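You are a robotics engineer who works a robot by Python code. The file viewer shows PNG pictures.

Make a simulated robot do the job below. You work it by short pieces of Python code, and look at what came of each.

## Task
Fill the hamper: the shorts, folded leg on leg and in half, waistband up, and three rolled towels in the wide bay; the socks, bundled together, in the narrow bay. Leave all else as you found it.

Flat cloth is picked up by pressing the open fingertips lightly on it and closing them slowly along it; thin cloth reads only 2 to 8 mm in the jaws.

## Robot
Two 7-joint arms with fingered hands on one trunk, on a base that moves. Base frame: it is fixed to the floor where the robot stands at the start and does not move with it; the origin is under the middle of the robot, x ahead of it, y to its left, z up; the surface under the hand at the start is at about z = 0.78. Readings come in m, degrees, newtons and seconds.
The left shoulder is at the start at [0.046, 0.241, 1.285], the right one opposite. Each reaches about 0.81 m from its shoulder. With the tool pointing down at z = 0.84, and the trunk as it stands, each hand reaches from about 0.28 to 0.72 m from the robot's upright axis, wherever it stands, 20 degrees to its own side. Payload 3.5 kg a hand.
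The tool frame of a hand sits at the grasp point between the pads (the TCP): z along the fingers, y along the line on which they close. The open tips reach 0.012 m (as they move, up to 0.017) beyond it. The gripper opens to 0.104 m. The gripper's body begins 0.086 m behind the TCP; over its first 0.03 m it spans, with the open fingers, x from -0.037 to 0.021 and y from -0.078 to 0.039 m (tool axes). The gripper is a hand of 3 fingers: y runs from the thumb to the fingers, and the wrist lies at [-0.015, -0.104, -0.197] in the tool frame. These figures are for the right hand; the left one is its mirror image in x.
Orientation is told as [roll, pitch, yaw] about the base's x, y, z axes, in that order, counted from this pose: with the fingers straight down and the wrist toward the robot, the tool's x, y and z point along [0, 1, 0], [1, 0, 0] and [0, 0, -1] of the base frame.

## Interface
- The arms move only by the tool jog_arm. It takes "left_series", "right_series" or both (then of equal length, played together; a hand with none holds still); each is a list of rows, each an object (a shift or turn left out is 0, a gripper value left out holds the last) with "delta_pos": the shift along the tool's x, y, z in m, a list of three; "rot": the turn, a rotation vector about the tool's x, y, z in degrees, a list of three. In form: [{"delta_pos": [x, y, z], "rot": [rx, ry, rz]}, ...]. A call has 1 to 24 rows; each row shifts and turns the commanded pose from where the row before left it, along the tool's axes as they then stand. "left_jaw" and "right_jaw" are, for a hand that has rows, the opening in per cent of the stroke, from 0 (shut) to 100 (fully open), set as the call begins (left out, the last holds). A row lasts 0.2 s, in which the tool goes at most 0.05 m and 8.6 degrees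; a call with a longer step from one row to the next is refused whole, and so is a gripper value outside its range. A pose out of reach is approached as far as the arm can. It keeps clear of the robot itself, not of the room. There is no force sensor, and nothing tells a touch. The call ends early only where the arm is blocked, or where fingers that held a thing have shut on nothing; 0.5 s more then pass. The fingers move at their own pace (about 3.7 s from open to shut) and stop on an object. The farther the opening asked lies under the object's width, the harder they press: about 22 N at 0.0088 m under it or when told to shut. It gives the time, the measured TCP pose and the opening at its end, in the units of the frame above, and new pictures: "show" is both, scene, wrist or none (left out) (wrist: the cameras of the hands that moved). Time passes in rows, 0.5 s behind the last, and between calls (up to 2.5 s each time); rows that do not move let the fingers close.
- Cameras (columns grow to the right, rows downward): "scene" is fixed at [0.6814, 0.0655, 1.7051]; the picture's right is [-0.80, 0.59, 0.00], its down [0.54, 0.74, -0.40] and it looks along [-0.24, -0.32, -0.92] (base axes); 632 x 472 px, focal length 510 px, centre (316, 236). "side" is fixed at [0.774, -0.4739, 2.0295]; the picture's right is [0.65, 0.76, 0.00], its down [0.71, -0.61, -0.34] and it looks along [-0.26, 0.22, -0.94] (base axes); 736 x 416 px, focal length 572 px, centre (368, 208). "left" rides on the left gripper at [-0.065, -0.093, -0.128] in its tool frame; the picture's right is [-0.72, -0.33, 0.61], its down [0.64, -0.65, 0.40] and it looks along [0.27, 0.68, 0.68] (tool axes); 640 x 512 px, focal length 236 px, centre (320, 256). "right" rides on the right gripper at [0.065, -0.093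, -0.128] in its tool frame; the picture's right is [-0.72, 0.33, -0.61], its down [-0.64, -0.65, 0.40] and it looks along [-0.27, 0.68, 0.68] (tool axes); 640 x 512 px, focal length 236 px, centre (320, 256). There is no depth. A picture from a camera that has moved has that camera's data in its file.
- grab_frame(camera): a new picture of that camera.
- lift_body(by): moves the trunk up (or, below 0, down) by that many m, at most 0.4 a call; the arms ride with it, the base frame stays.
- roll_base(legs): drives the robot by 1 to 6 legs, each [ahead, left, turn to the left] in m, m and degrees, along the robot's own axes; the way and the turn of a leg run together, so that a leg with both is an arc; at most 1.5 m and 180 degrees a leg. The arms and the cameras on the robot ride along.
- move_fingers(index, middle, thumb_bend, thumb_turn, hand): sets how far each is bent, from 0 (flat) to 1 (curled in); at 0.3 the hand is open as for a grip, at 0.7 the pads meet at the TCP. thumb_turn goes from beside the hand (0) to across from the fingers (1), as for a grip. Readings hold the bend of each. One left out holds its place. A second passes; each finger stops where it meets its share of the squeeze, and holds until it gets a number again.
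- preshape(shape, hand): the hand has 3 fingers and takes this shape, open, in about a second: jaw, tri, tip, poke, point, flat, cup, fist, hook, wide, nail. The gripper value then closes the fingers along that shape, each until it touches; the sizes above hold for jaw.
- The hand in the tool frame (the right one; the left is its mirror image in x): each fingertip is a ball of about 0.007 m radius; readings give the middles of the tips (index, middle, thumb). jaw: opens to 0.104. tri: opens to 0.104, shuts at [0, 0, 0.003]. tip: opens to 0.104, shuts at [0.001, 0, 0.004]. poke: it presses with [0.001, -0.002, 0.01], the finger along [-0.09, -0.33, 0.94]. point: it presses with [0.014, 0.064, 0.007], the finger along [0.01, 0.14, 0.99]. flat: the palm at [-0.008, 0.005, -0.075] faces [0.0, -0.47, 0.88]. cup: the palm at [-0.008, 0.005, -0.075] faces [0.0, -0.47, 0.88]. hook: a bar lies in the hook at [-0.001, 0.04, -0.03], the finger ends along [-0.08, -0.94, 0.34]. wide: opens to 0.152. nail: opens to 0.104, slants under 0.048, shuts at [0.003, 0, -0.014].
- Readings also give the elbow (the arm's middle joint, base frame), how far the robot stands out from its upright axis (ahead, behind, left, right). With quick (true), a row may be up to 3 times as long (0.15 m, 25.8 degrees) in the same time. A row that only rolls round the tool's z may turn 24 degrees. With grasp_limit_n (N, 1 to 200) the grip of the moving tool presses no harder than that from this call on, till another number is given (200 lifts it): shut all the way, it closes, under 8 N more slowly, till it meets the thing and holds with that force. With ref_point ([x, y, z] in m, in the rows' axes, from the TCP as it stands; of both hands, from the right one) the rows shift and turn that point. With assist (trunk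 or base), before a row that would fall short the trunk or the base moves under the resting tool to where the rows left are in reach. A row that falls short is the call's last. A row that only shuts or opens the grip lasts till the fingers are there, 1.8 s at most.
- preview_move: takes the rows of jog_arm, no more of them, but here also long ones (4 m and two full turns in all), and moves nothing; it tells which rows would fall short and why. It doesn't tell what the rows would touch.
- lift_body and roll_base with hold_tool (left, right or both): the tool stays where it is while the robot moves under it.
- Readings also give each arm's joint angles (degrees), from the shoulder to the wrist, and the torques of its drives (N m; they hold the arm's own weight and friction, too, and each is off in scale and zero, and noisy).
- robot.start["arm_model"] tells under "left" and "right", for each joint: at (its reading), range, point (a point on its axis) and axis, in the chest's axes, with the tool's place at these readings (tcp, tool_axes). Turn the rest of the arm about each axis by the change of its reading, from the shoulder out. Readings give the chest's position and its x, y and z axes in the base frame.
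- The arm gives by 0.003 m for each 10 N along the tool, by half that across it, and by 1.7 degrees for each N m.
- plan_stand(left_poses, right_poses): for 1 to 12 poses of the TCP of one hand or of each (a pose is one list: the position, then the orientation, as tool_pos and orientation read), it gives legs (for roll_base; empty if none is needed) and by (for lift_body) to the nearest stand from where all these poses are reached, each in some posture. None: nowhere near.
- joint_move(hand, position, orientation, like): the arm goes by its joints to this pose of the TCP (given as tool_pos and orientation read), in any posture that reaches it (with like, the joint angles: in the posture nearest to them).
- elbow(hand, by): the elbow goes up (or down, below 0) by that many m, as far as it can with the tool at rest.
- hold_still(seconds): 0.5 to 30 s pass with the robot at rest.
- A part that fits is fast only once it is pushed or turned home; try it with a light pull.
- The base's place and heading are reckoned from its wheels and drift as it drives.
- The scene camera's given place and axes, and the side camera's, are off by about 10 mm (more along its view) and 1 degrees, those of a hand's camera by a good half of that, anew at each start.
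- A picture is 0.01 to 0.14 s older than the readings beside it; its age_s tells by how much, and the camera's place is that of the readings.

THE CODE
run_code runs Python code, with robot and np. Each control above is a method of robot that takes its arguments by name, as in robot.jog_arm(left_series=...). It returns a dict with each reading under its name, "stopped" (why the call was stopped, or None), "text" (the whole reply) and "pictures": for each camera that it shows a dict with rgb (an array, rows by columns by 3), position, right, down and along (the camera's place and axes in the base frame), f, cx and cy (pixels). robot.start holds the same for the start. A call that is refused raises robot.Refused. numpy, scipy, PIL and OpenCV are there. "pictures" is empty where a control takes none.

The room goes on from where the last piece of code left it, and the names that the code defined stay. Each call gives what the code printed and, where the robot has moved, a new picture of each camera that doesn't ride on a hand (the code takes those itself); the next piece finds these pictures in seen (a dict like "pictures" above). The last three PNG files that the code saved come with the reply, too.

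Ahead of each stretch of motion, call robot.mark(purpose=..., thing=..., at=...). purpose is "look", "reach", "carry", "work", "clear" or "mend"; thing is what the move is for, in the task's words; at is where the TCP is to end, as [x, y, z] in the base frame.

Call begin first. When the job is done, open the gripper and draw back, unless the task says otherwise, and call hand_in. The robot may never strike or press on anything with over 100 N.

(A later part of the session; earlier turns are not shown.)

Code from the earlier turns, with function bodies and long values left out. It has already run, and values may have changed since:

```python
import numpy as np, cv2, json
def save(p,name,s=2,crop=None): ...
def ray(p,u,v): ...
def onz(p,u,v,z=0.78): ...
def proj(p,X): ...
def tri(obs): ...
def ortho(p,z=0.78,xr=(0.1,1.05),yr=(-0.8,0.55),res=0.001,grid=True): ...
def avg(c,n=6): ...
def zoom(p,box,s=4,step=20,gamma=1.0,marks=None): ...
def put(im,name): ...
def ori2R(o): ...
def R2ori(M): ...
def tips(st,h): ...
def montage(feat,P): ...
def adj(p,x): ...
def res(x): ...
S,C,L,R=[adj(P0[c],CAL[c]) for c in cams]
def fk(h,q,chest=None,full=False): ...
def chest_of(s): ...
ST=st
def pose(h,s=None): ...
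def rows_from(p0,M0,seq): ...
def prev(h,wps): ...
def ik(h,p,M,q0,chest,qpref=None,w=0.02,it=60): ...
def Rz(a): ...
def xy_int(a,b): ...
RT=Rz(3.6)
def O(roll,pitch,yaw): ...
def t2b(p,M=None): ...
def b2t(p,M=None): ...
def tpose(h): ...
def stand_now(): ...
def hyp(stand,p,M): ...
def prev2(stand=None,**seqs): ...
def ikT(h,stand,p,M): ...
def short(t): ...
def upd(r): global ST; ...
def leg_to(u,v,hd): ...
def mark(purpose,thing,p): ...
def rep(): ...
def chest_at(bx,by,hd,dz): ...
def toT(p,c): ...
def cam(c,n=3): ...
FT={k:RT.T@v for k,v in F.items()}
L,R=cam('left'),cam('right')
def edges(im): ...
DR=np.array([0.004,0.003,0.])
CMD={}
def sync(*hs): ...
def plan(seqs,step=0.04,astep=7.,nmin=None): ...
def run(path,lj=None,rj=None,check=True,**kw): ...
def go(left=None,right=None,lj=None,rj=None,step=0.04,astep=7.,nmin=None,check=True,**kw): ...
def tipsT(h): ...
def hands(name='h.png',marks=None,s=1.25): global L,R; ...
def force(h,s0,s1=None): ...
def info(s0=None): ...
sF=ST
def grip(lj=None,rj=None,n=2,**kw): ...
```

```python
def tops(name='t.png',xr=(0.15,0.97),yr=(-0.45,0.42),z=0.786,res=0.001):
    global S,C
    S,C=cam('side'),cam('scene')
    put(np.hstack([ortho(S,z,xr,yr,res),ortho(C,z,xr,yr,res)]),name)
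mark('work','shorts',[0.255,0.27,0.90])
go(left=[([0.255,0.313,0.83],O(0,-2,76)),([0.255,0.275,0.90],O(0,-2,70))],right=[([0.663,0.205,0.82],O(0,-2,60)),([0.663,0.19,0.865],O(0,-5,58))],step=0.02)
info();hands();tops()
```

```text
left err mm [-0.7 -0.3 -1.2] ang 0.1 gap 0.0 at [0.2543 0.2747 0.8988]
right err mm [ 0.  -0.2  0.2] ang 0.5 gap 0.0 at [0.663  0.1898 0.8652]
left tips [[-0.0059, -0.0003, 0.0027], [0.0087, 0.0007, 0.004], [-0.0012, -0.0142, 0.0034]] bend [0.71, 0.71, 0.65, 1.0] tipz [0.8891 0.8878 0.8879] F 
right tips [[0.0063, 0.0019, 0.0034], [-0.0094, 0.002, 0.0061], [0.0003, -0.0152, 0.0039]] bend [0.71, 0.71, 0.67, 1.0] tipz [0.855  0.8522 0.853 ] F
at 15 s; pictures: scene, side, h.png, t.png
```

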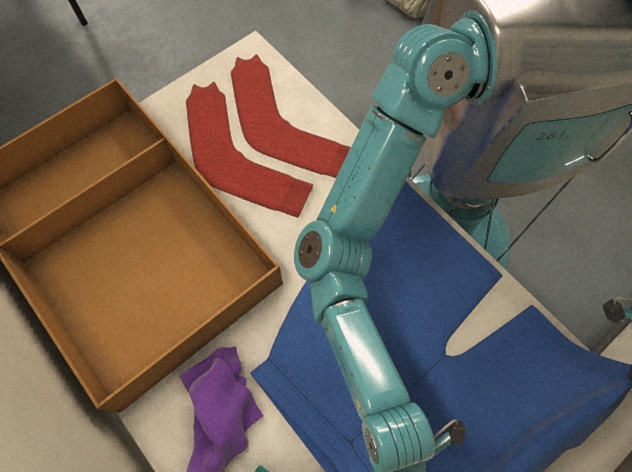

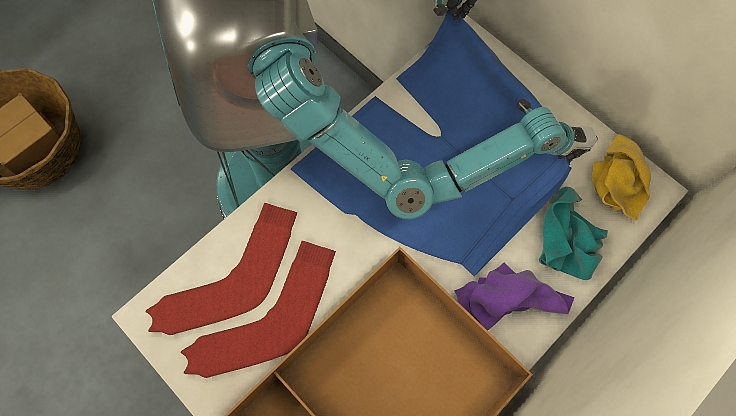

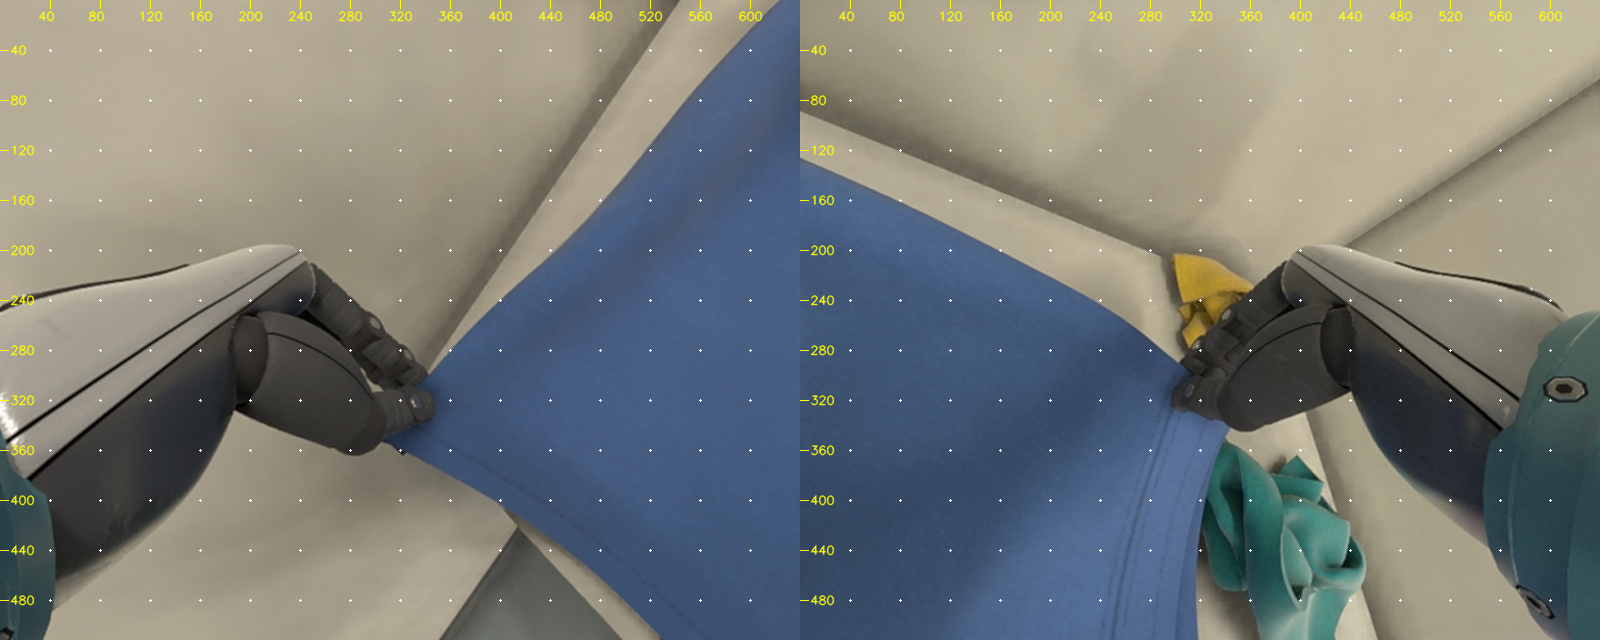

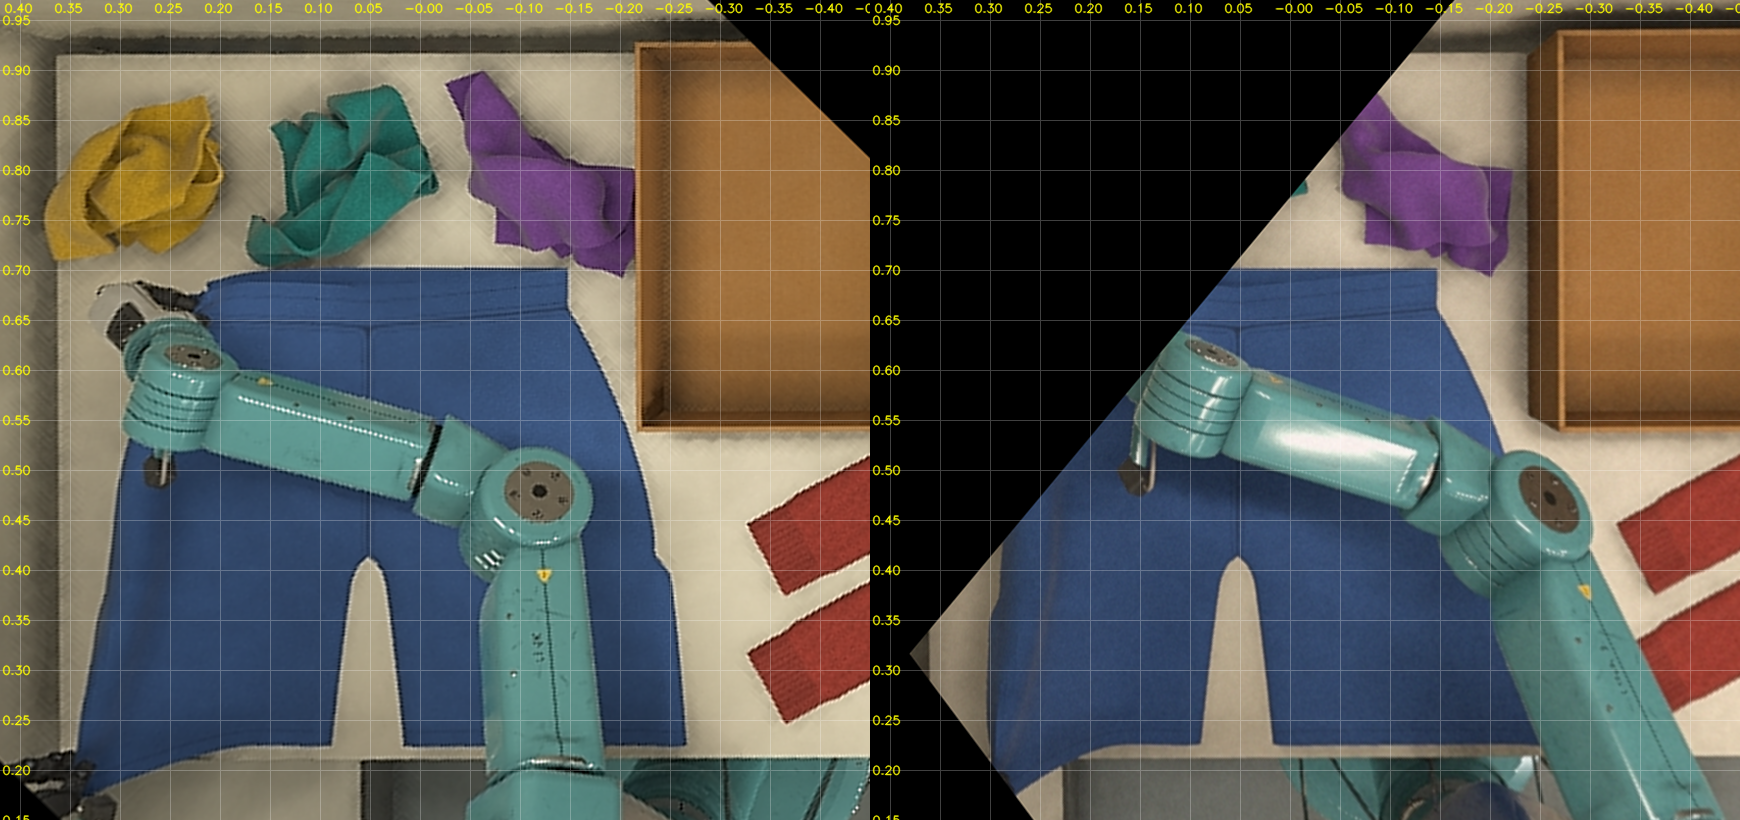

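```python
A=stand_now()
for D in (0.24,0.30,0.35):
  for pit,yw in ((-10,45),(-25,60),(-35,70)):
    B=(A[0],A[1]-D,A[2],A[3])
    Ls=[([0.258,0.17,0.96],O(0,-5,65)),([0.258,-0.14,0.90],O(0,pit/2,yw)),([0.258,-0.205,0.815],O(0,pit,yw)),([0.258,-0.26,0.83],O(0,pit,yw))]
    Rs=[([0.663,0.19,0.865],O(0,-5,58)),([0.665,-0.07,0.845],O(0,-15,58)),([0.667,-0.095,0.815],O(0,-20,58)),([0.667,-0.14,0.83],O(0,-10,50))]
    print(D,pit,yw,short(prev2([A,B,B,B],left=Ls,right=Rs)))
```

```text
0.24 -10 45 left hand would fall short: row 3, 4 (row 3: the arm would meet the robot's body; short by 0.071 m and 4.0 degrees; the last pose is in reach with the trunk moved by 0.15 m; with assist the robot looks for a pl
0.24 -25 60 left hand would fall short: row 2, 3, 4 (row 2: the arm would meet the robot's body; short by 0.004 m and 0.0 degrees; no clear posture reaches the last pose from here; it does with the base -0.071 m ahead and 
0.24 -35 70 left hand would fall short: row 2, 3, 4 (row 2: the arm would meet the robot's body; short by 0.014 m and 2.0 degrees; no clear posture reaches the last pose from here; it does with the base -0.071 m ahead and 
0.3 -10 45 left hand would fall short: row 4 (row 4: the arm would meet the robot's body; short by 0.044 m and 0.0 degrees; the last pose is in reach with the trunk moved by 0.1 m; with assist the robot looks for a place 
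0.3 -25 60 left hand would fall short: row 3, 4 (row 3: the arm would meet the robot's body; short by 0.049 m and 6.0 degrees; the last pose is in reach with the trunk moved by 0.1 m; with assist the robot looks for a pla
0.3 -35 70 left hand would fall short: row 3, 4 (row 3: the arm would meet the robot's body; short by 0.064 m and 11.0 degrees; no clear posture reaches the last pose from here; it does with the base -0.1 m ahead and 0.0 
0.35 -10 45 every row is in reach
0.35 -25 60 left hand would fall short: row 4 (row 4: the arm would meet the robot's body; short by 0.036 m and 0.0 degrees; the last pose is in reach with the trunk moved by 0.05 m; with assist the robot looks for a place
0.35 -35 70 left hand would fall short: row 4 (row 4: the arm would meet the robot's body; short by 0.033 m and 0.0 degrees; the last pose is in reach with the trunk moved by 0.05 m; with assist the robot looks for a place
at 15 s; pictures: scene, side
```

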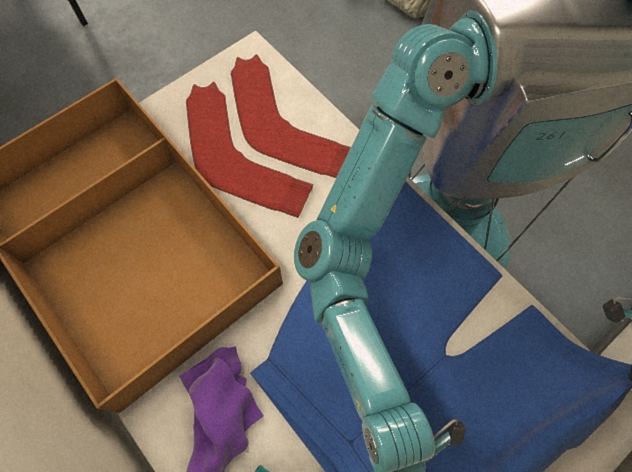

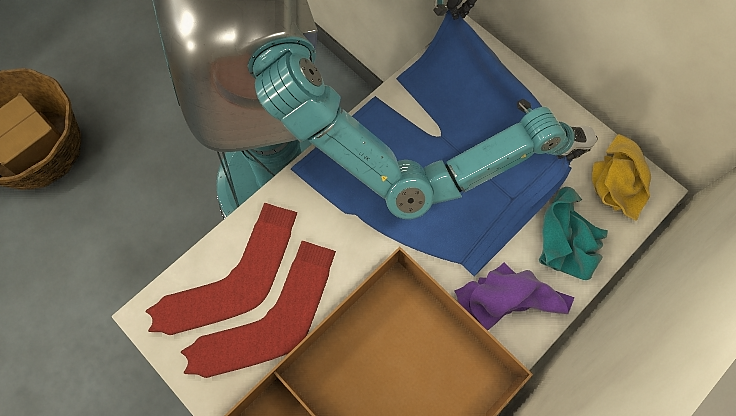

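```python
mark('work','shorts',[0.258,-0.205,0.815])
r=go(left=[([0.257,0.245,0.94],O(0,-5,66))],right=[([0.663,0.187,0.865],O(0,-16,58))],step=0.025)
if r:
    A=stand_now()
    upd(robot.roll_base(legs=[leg_to(A[0],A[1]-0.24,A[2])]));sync();rep()
    hands();tops()
```

```text
left err mm [ 0.3  0.2 -1.2] ang 0.5 gap 0.0 at [0.2573 0.2452 0.9388]
right err mm [ 0.7  0.2 -0.4] ang 0.3 gap 0.0 at [0.6637 0.1872 0.8646]
left [ 0.255  -0.0035  0.9386] [ 0.4 -4.7 66.1] gap 0.0 q [55.5, -0.8, -52.3, 106.7, 2.0, -111.7, 54.6] elbow [-0.03 -0.08  0.97]
right [ 0.6615 -0.062   0.8647] [  0.3 -15.9  58.1] gap 0.0 q [34.9, 38.2, -10.5, 89.4, 28.5, -56.9, 15.6] elbow [ 0.49 -0.45  0.96]
stand [ 1.90e-02 -4.50e-01  6.36e+01 -1.20e-01] t 17.8
at 19 s; pictures: scene, side, h.png, t.png
```

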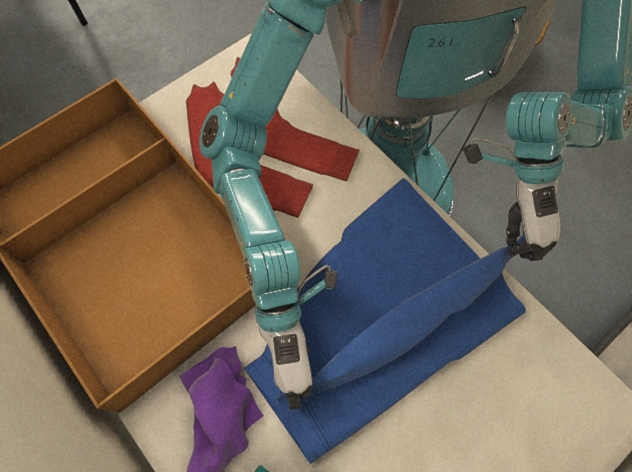

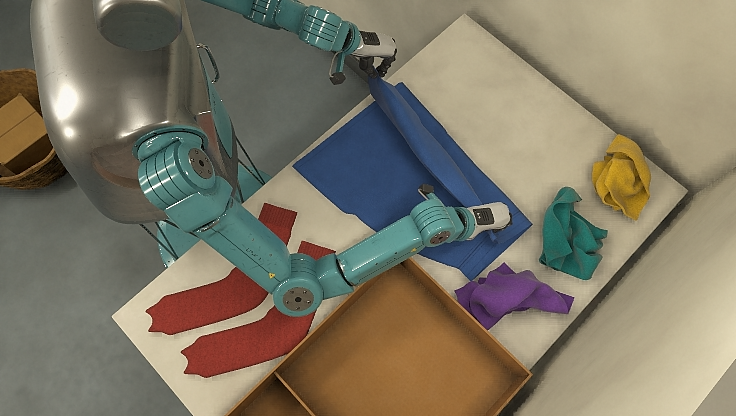

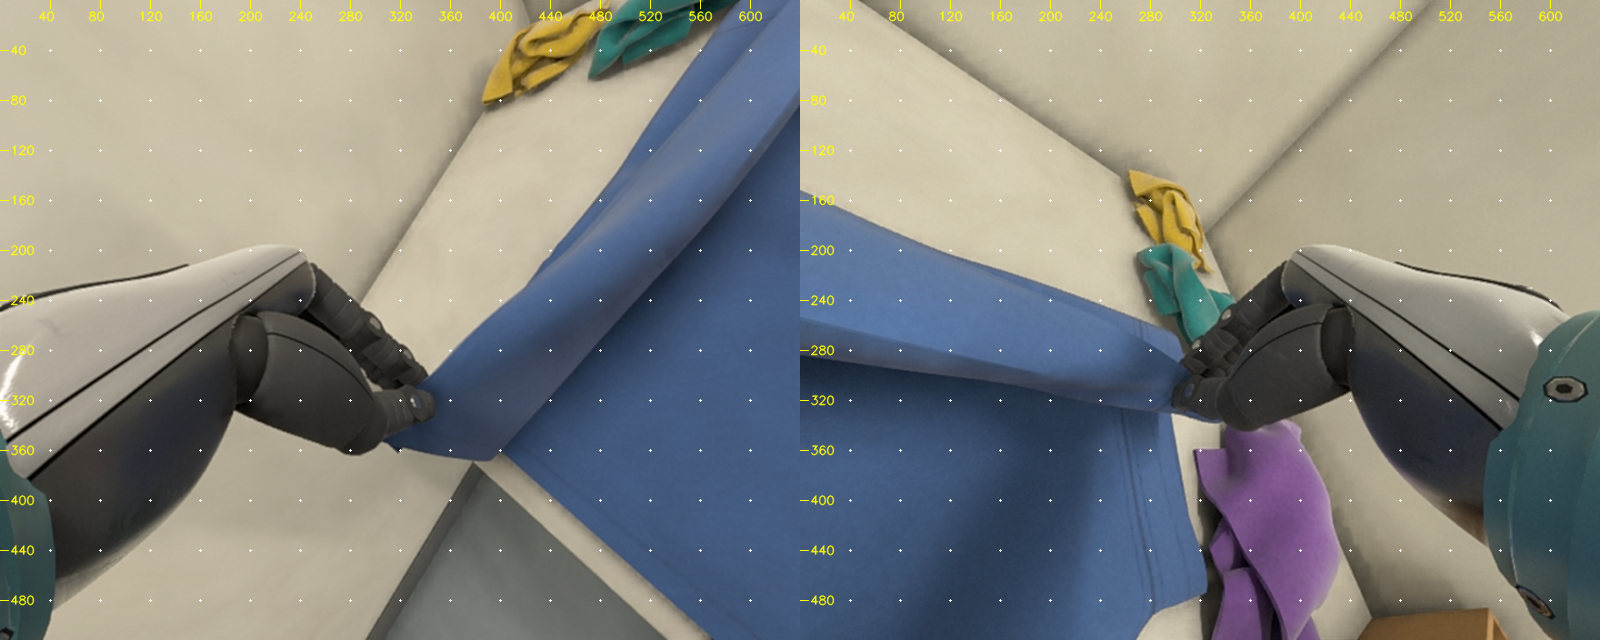

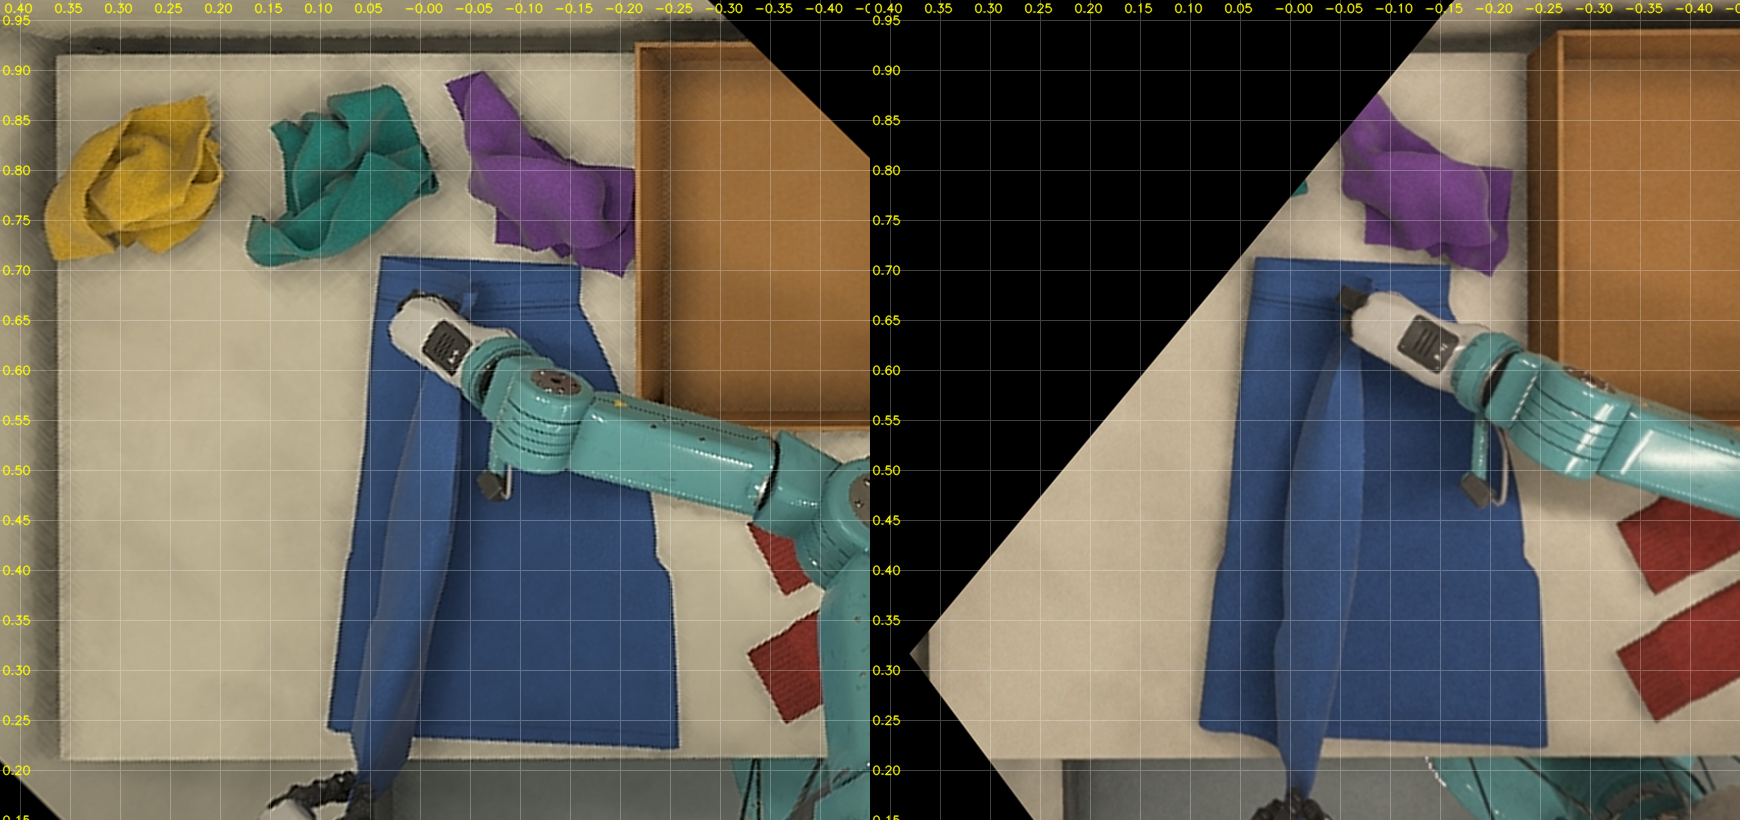

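```python
A=stand_now()
upd(robot.roll_base(legs=[leg_to(A[0],A[1]-0.12,A[2])],hold_tool='right'));sync();rep()
hands(marks=[FT['bNL'],FT['bFL'],FT['s2b'],[0.915,0.365,0.782],[0.212,0.36,0.782]]);tops()
```

```text
left [ 0.2536 -0.128   0.9383] [ 0.4 -4.7 66. ] gap 0.0 q [55.5, -0.8, -52.3, 106.7, 2.0, -111.7, 54.6] elbow [-0.04 -0.2   0.97]
right [ 0.6603 -0.0671  0.8648] [  0.2 -15.9  58. ] gap 0.0 q [58.0, 22.7, -19.4, 57.1, 21.5, -48.7, 10.7] elbow [ 0.47 -0.46  1.  ]
stand [ 1.90e-02 -5.73e-01  6.34e+01 -1.20e-01] t 22.0
at 22 s; pictures: scene, side, h.png, t.png
```

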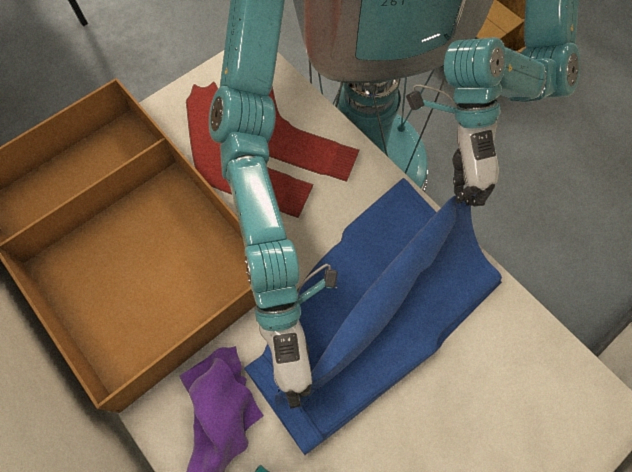

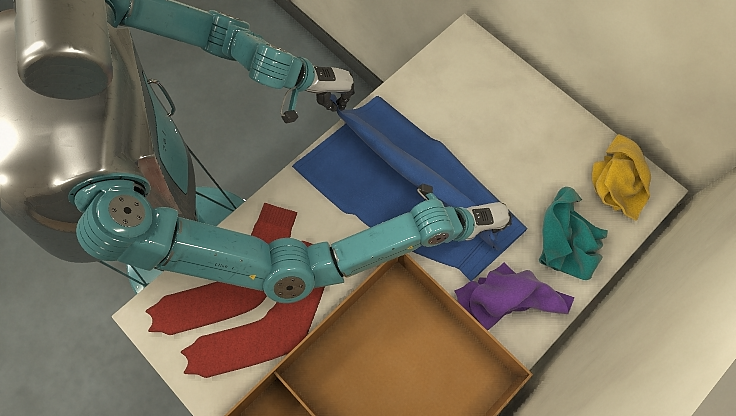

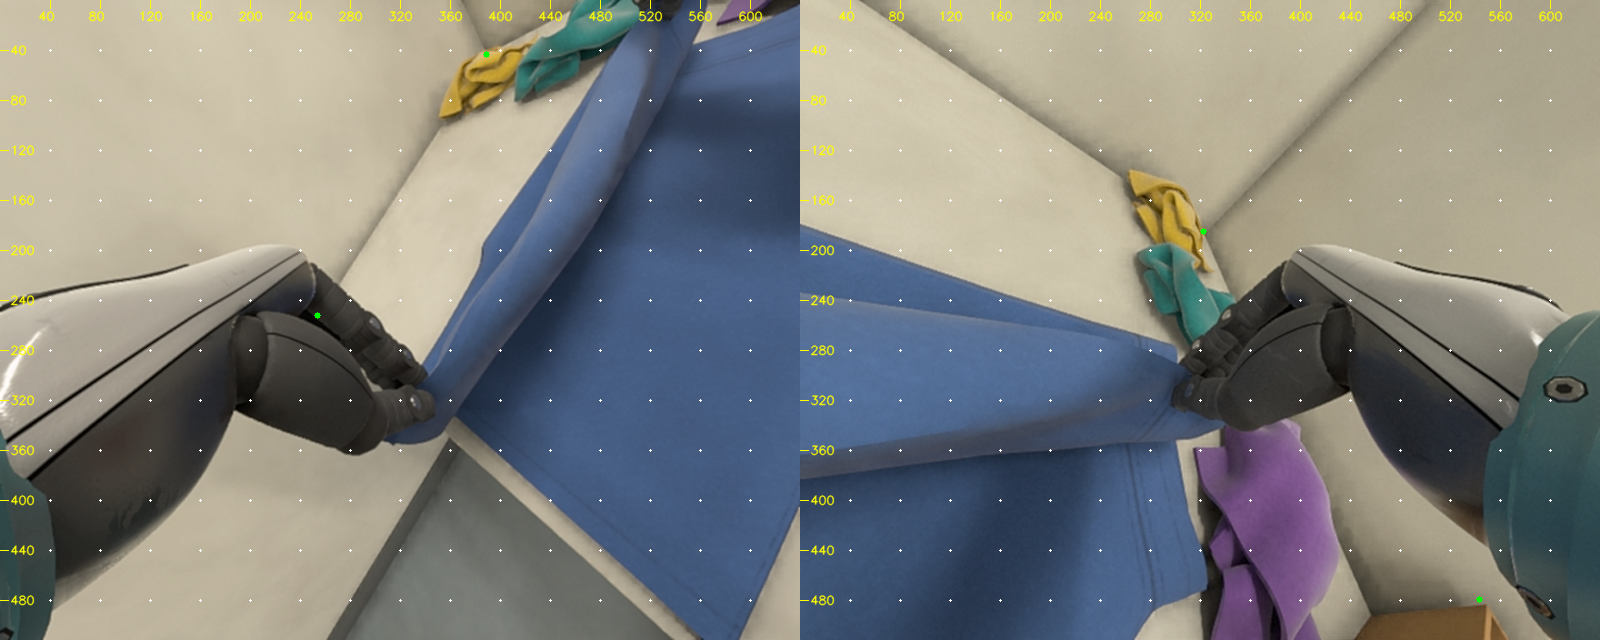

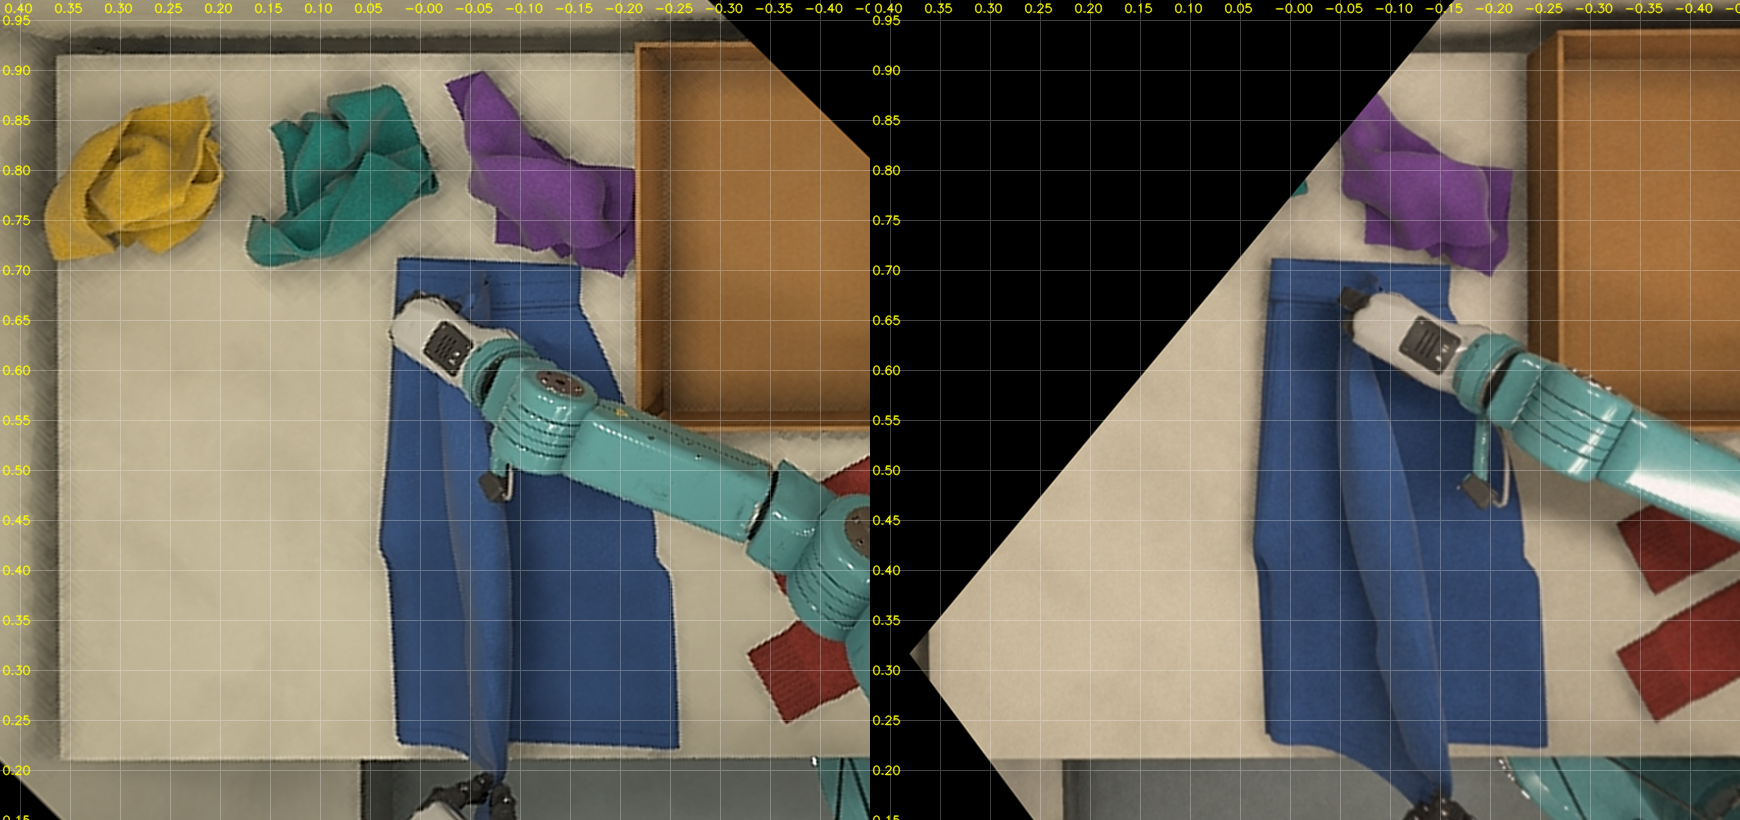

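```python
def overlay(name='b.png',xr=(0.15,0.95),yr=(-0.45,0.3),z=0.785,ref=None,res=0.001):
    e=edges(ortho(ref or C,z,xr,yr,res,grid=False));ims=[]
    for p in (L,R):
        im=ortho(p,z,xr,yr,res);im[e]=(0,255,0);ims.append(im)
    put(np.hstack(ims),name)
overlay()
TT=np.vstack([tipsT('left'),tipsT('right')])
def zat(p,X,r=40,s=8,marks=None,gamma=0.6):
    u,v=proj(p,X).astype(int);H,W=p['rgb'].shape[:2]
    u=min(max(u,r),W-r);v=min(max(v,r),H-r)
    return zoom(p,(u-r,v-r,u+r,v+r),s,10,gamma,marks)
put(np.vstack([np.hstack([zat(p,TT[i],30,8,TT) for p in (S,C)]) for i in (0,3)]),'a.png')
```

```text
at 22 s; pictures: b.png, a.png
```

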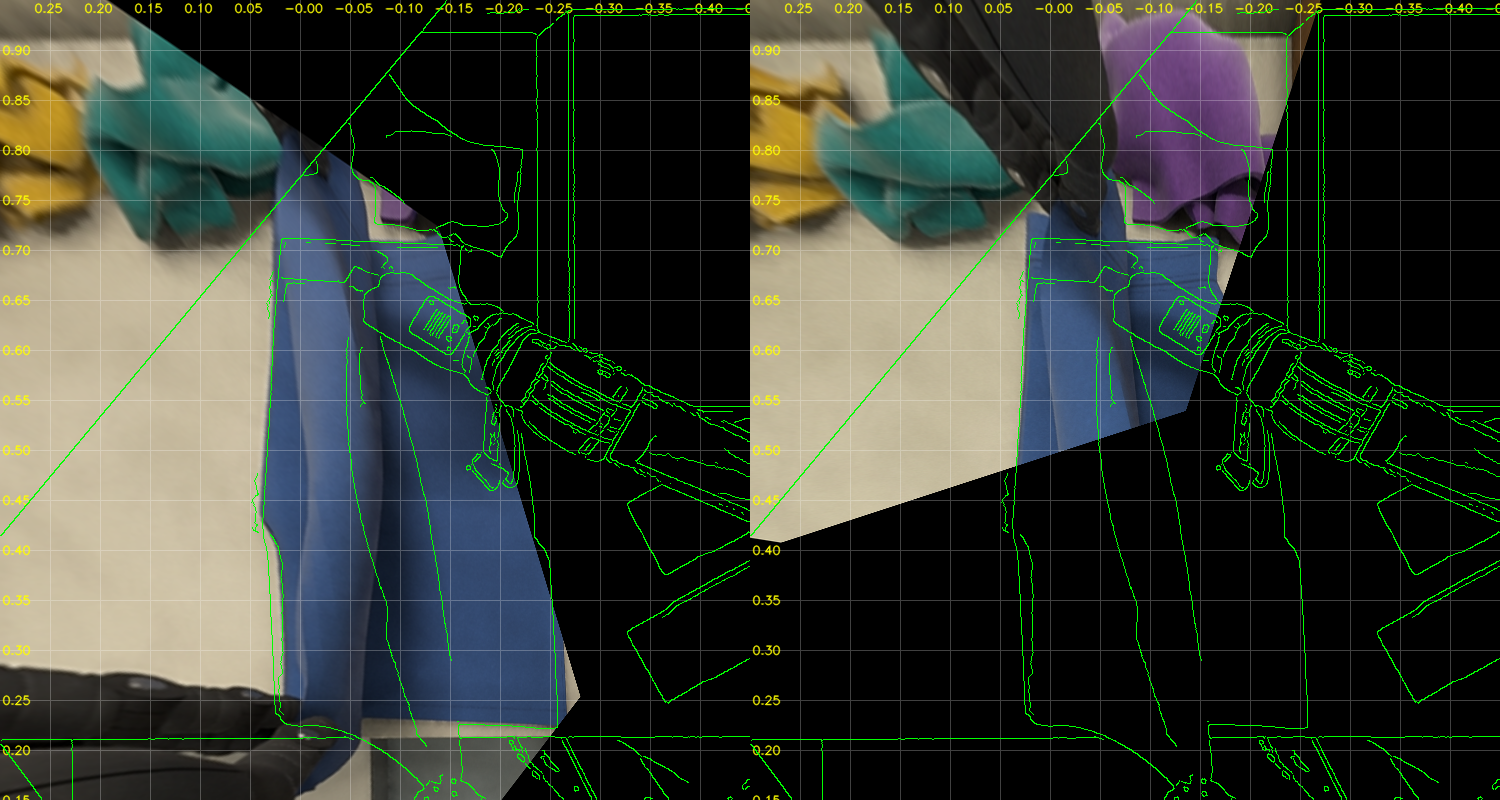

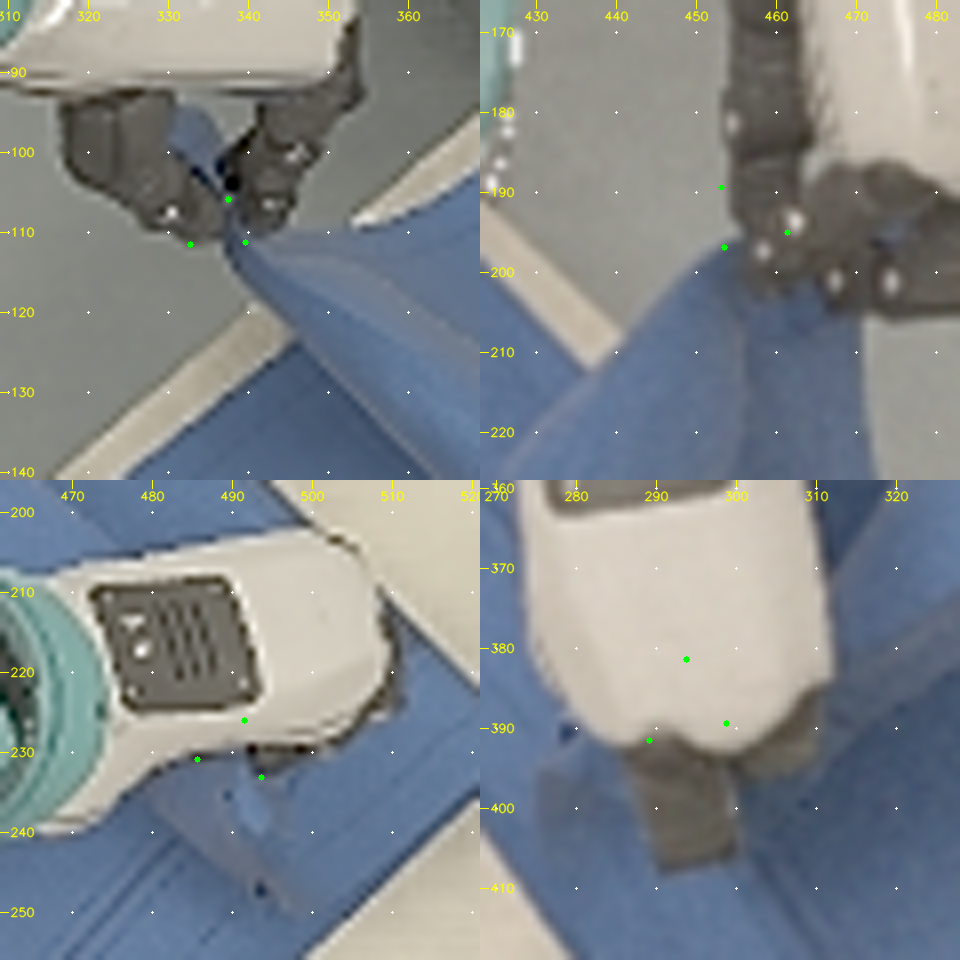

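```python
def drift(du,dv,dth=0,about=None):
    global DR
    old={h:t2b(*CMD[h]) for h in CMD}
    d=RT@np.array([du,dv,0.])
    if dth:
        c=RT@np.array([*about,0.]);t=np.r_[DR[:2],0];DR[:2]=(Rz(dth)@(t-c)+c)[:2];DR[2]+=dth
    DR[:2]+=d[:2]
    for h in old: CMD[h]=b2t(*old[h])
drift(-0.003,0.008)
r=go(left=[([0.254,-0.165,0.875],O(0,-14,64)),([0.256,-0.188,0.818],O(0,-22,62))],right=[([0.662,-0.078,0.842],O(0,-19,58)),([0.666,-0.092,0.818],O(0,-22,58))],step=0.02)
hands();tops()
```

```text
left err mm [-0.  -0.7  0.1] ang 0.5 gap 0.0 at [ 0.256  -0.1887  0.8181]
right err mm [-0.1 -0.5  0.3] ang 0.1 gap 0.0 at [ 0.6659 -0.0925  0.8183]
at 24 s; pictures: scene, side, h.png, t.png
```

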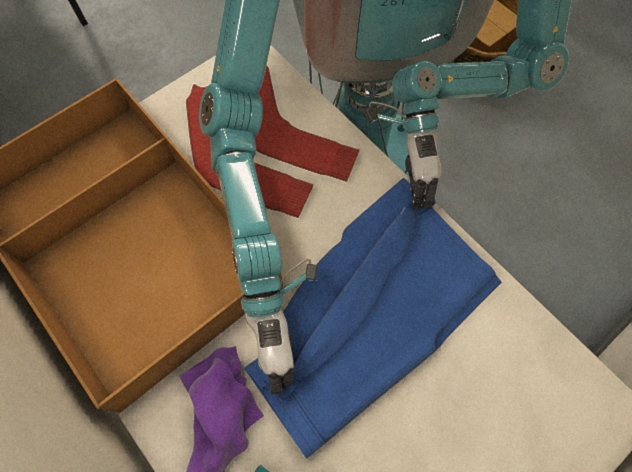

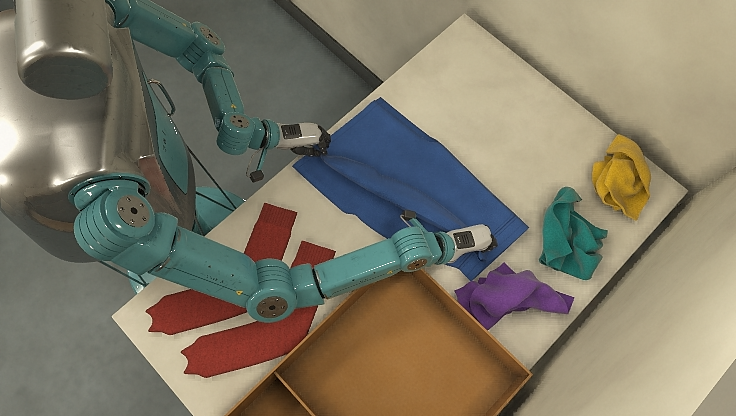

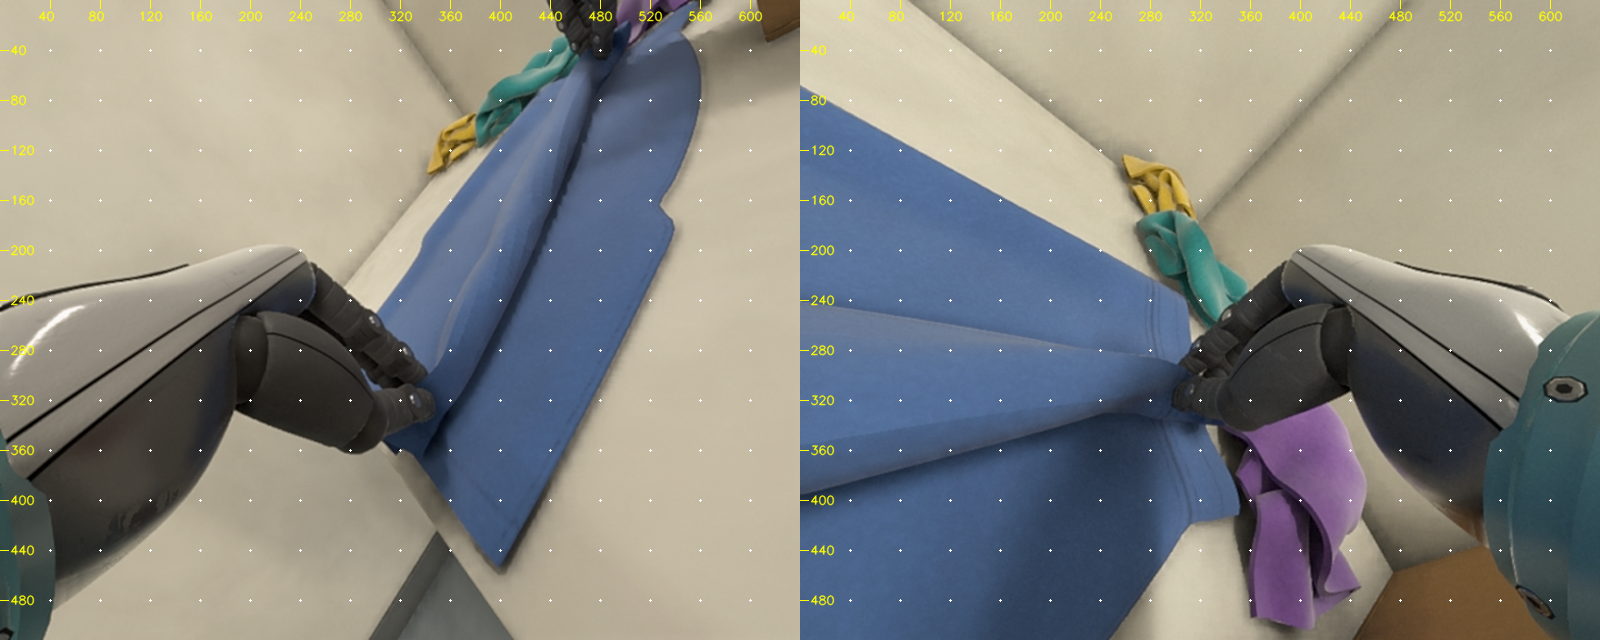

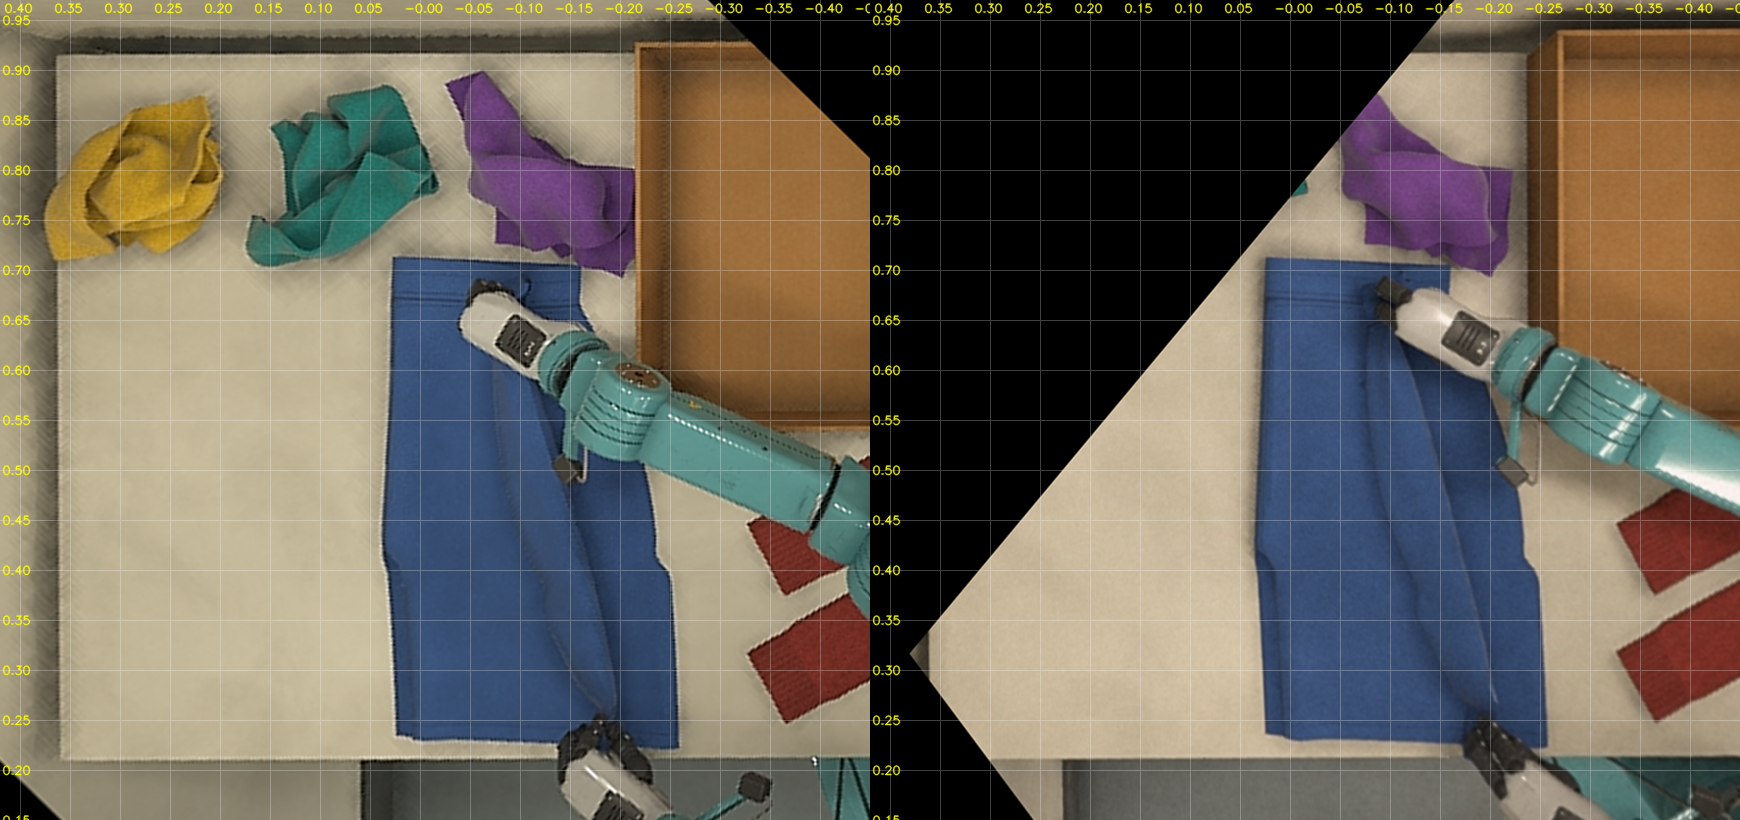

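```python
mark('clear','shorts',[0.256,-0.21,0.815])
r=go(left=[([0.256,-0.205,0.812],O(0,-22,62))],right=[([0.666,-0.108,0.812],O(0,-22,58))],lj=35,rj=35,nmin=7)
hands();tops()
```

```text
left err mm [ 0.1 -0.1  0.2] ang 0.5 gap 0.036 at [ 0.2561 -0.2051  0.8122]
right err mm [ 0.2 -0.2 -0.3] ang 0.1 gap 0.0365 at [ 0.6662 -0.1082  0.8117]
at 26 s; pictures: scene, side, h.png, t.png
```

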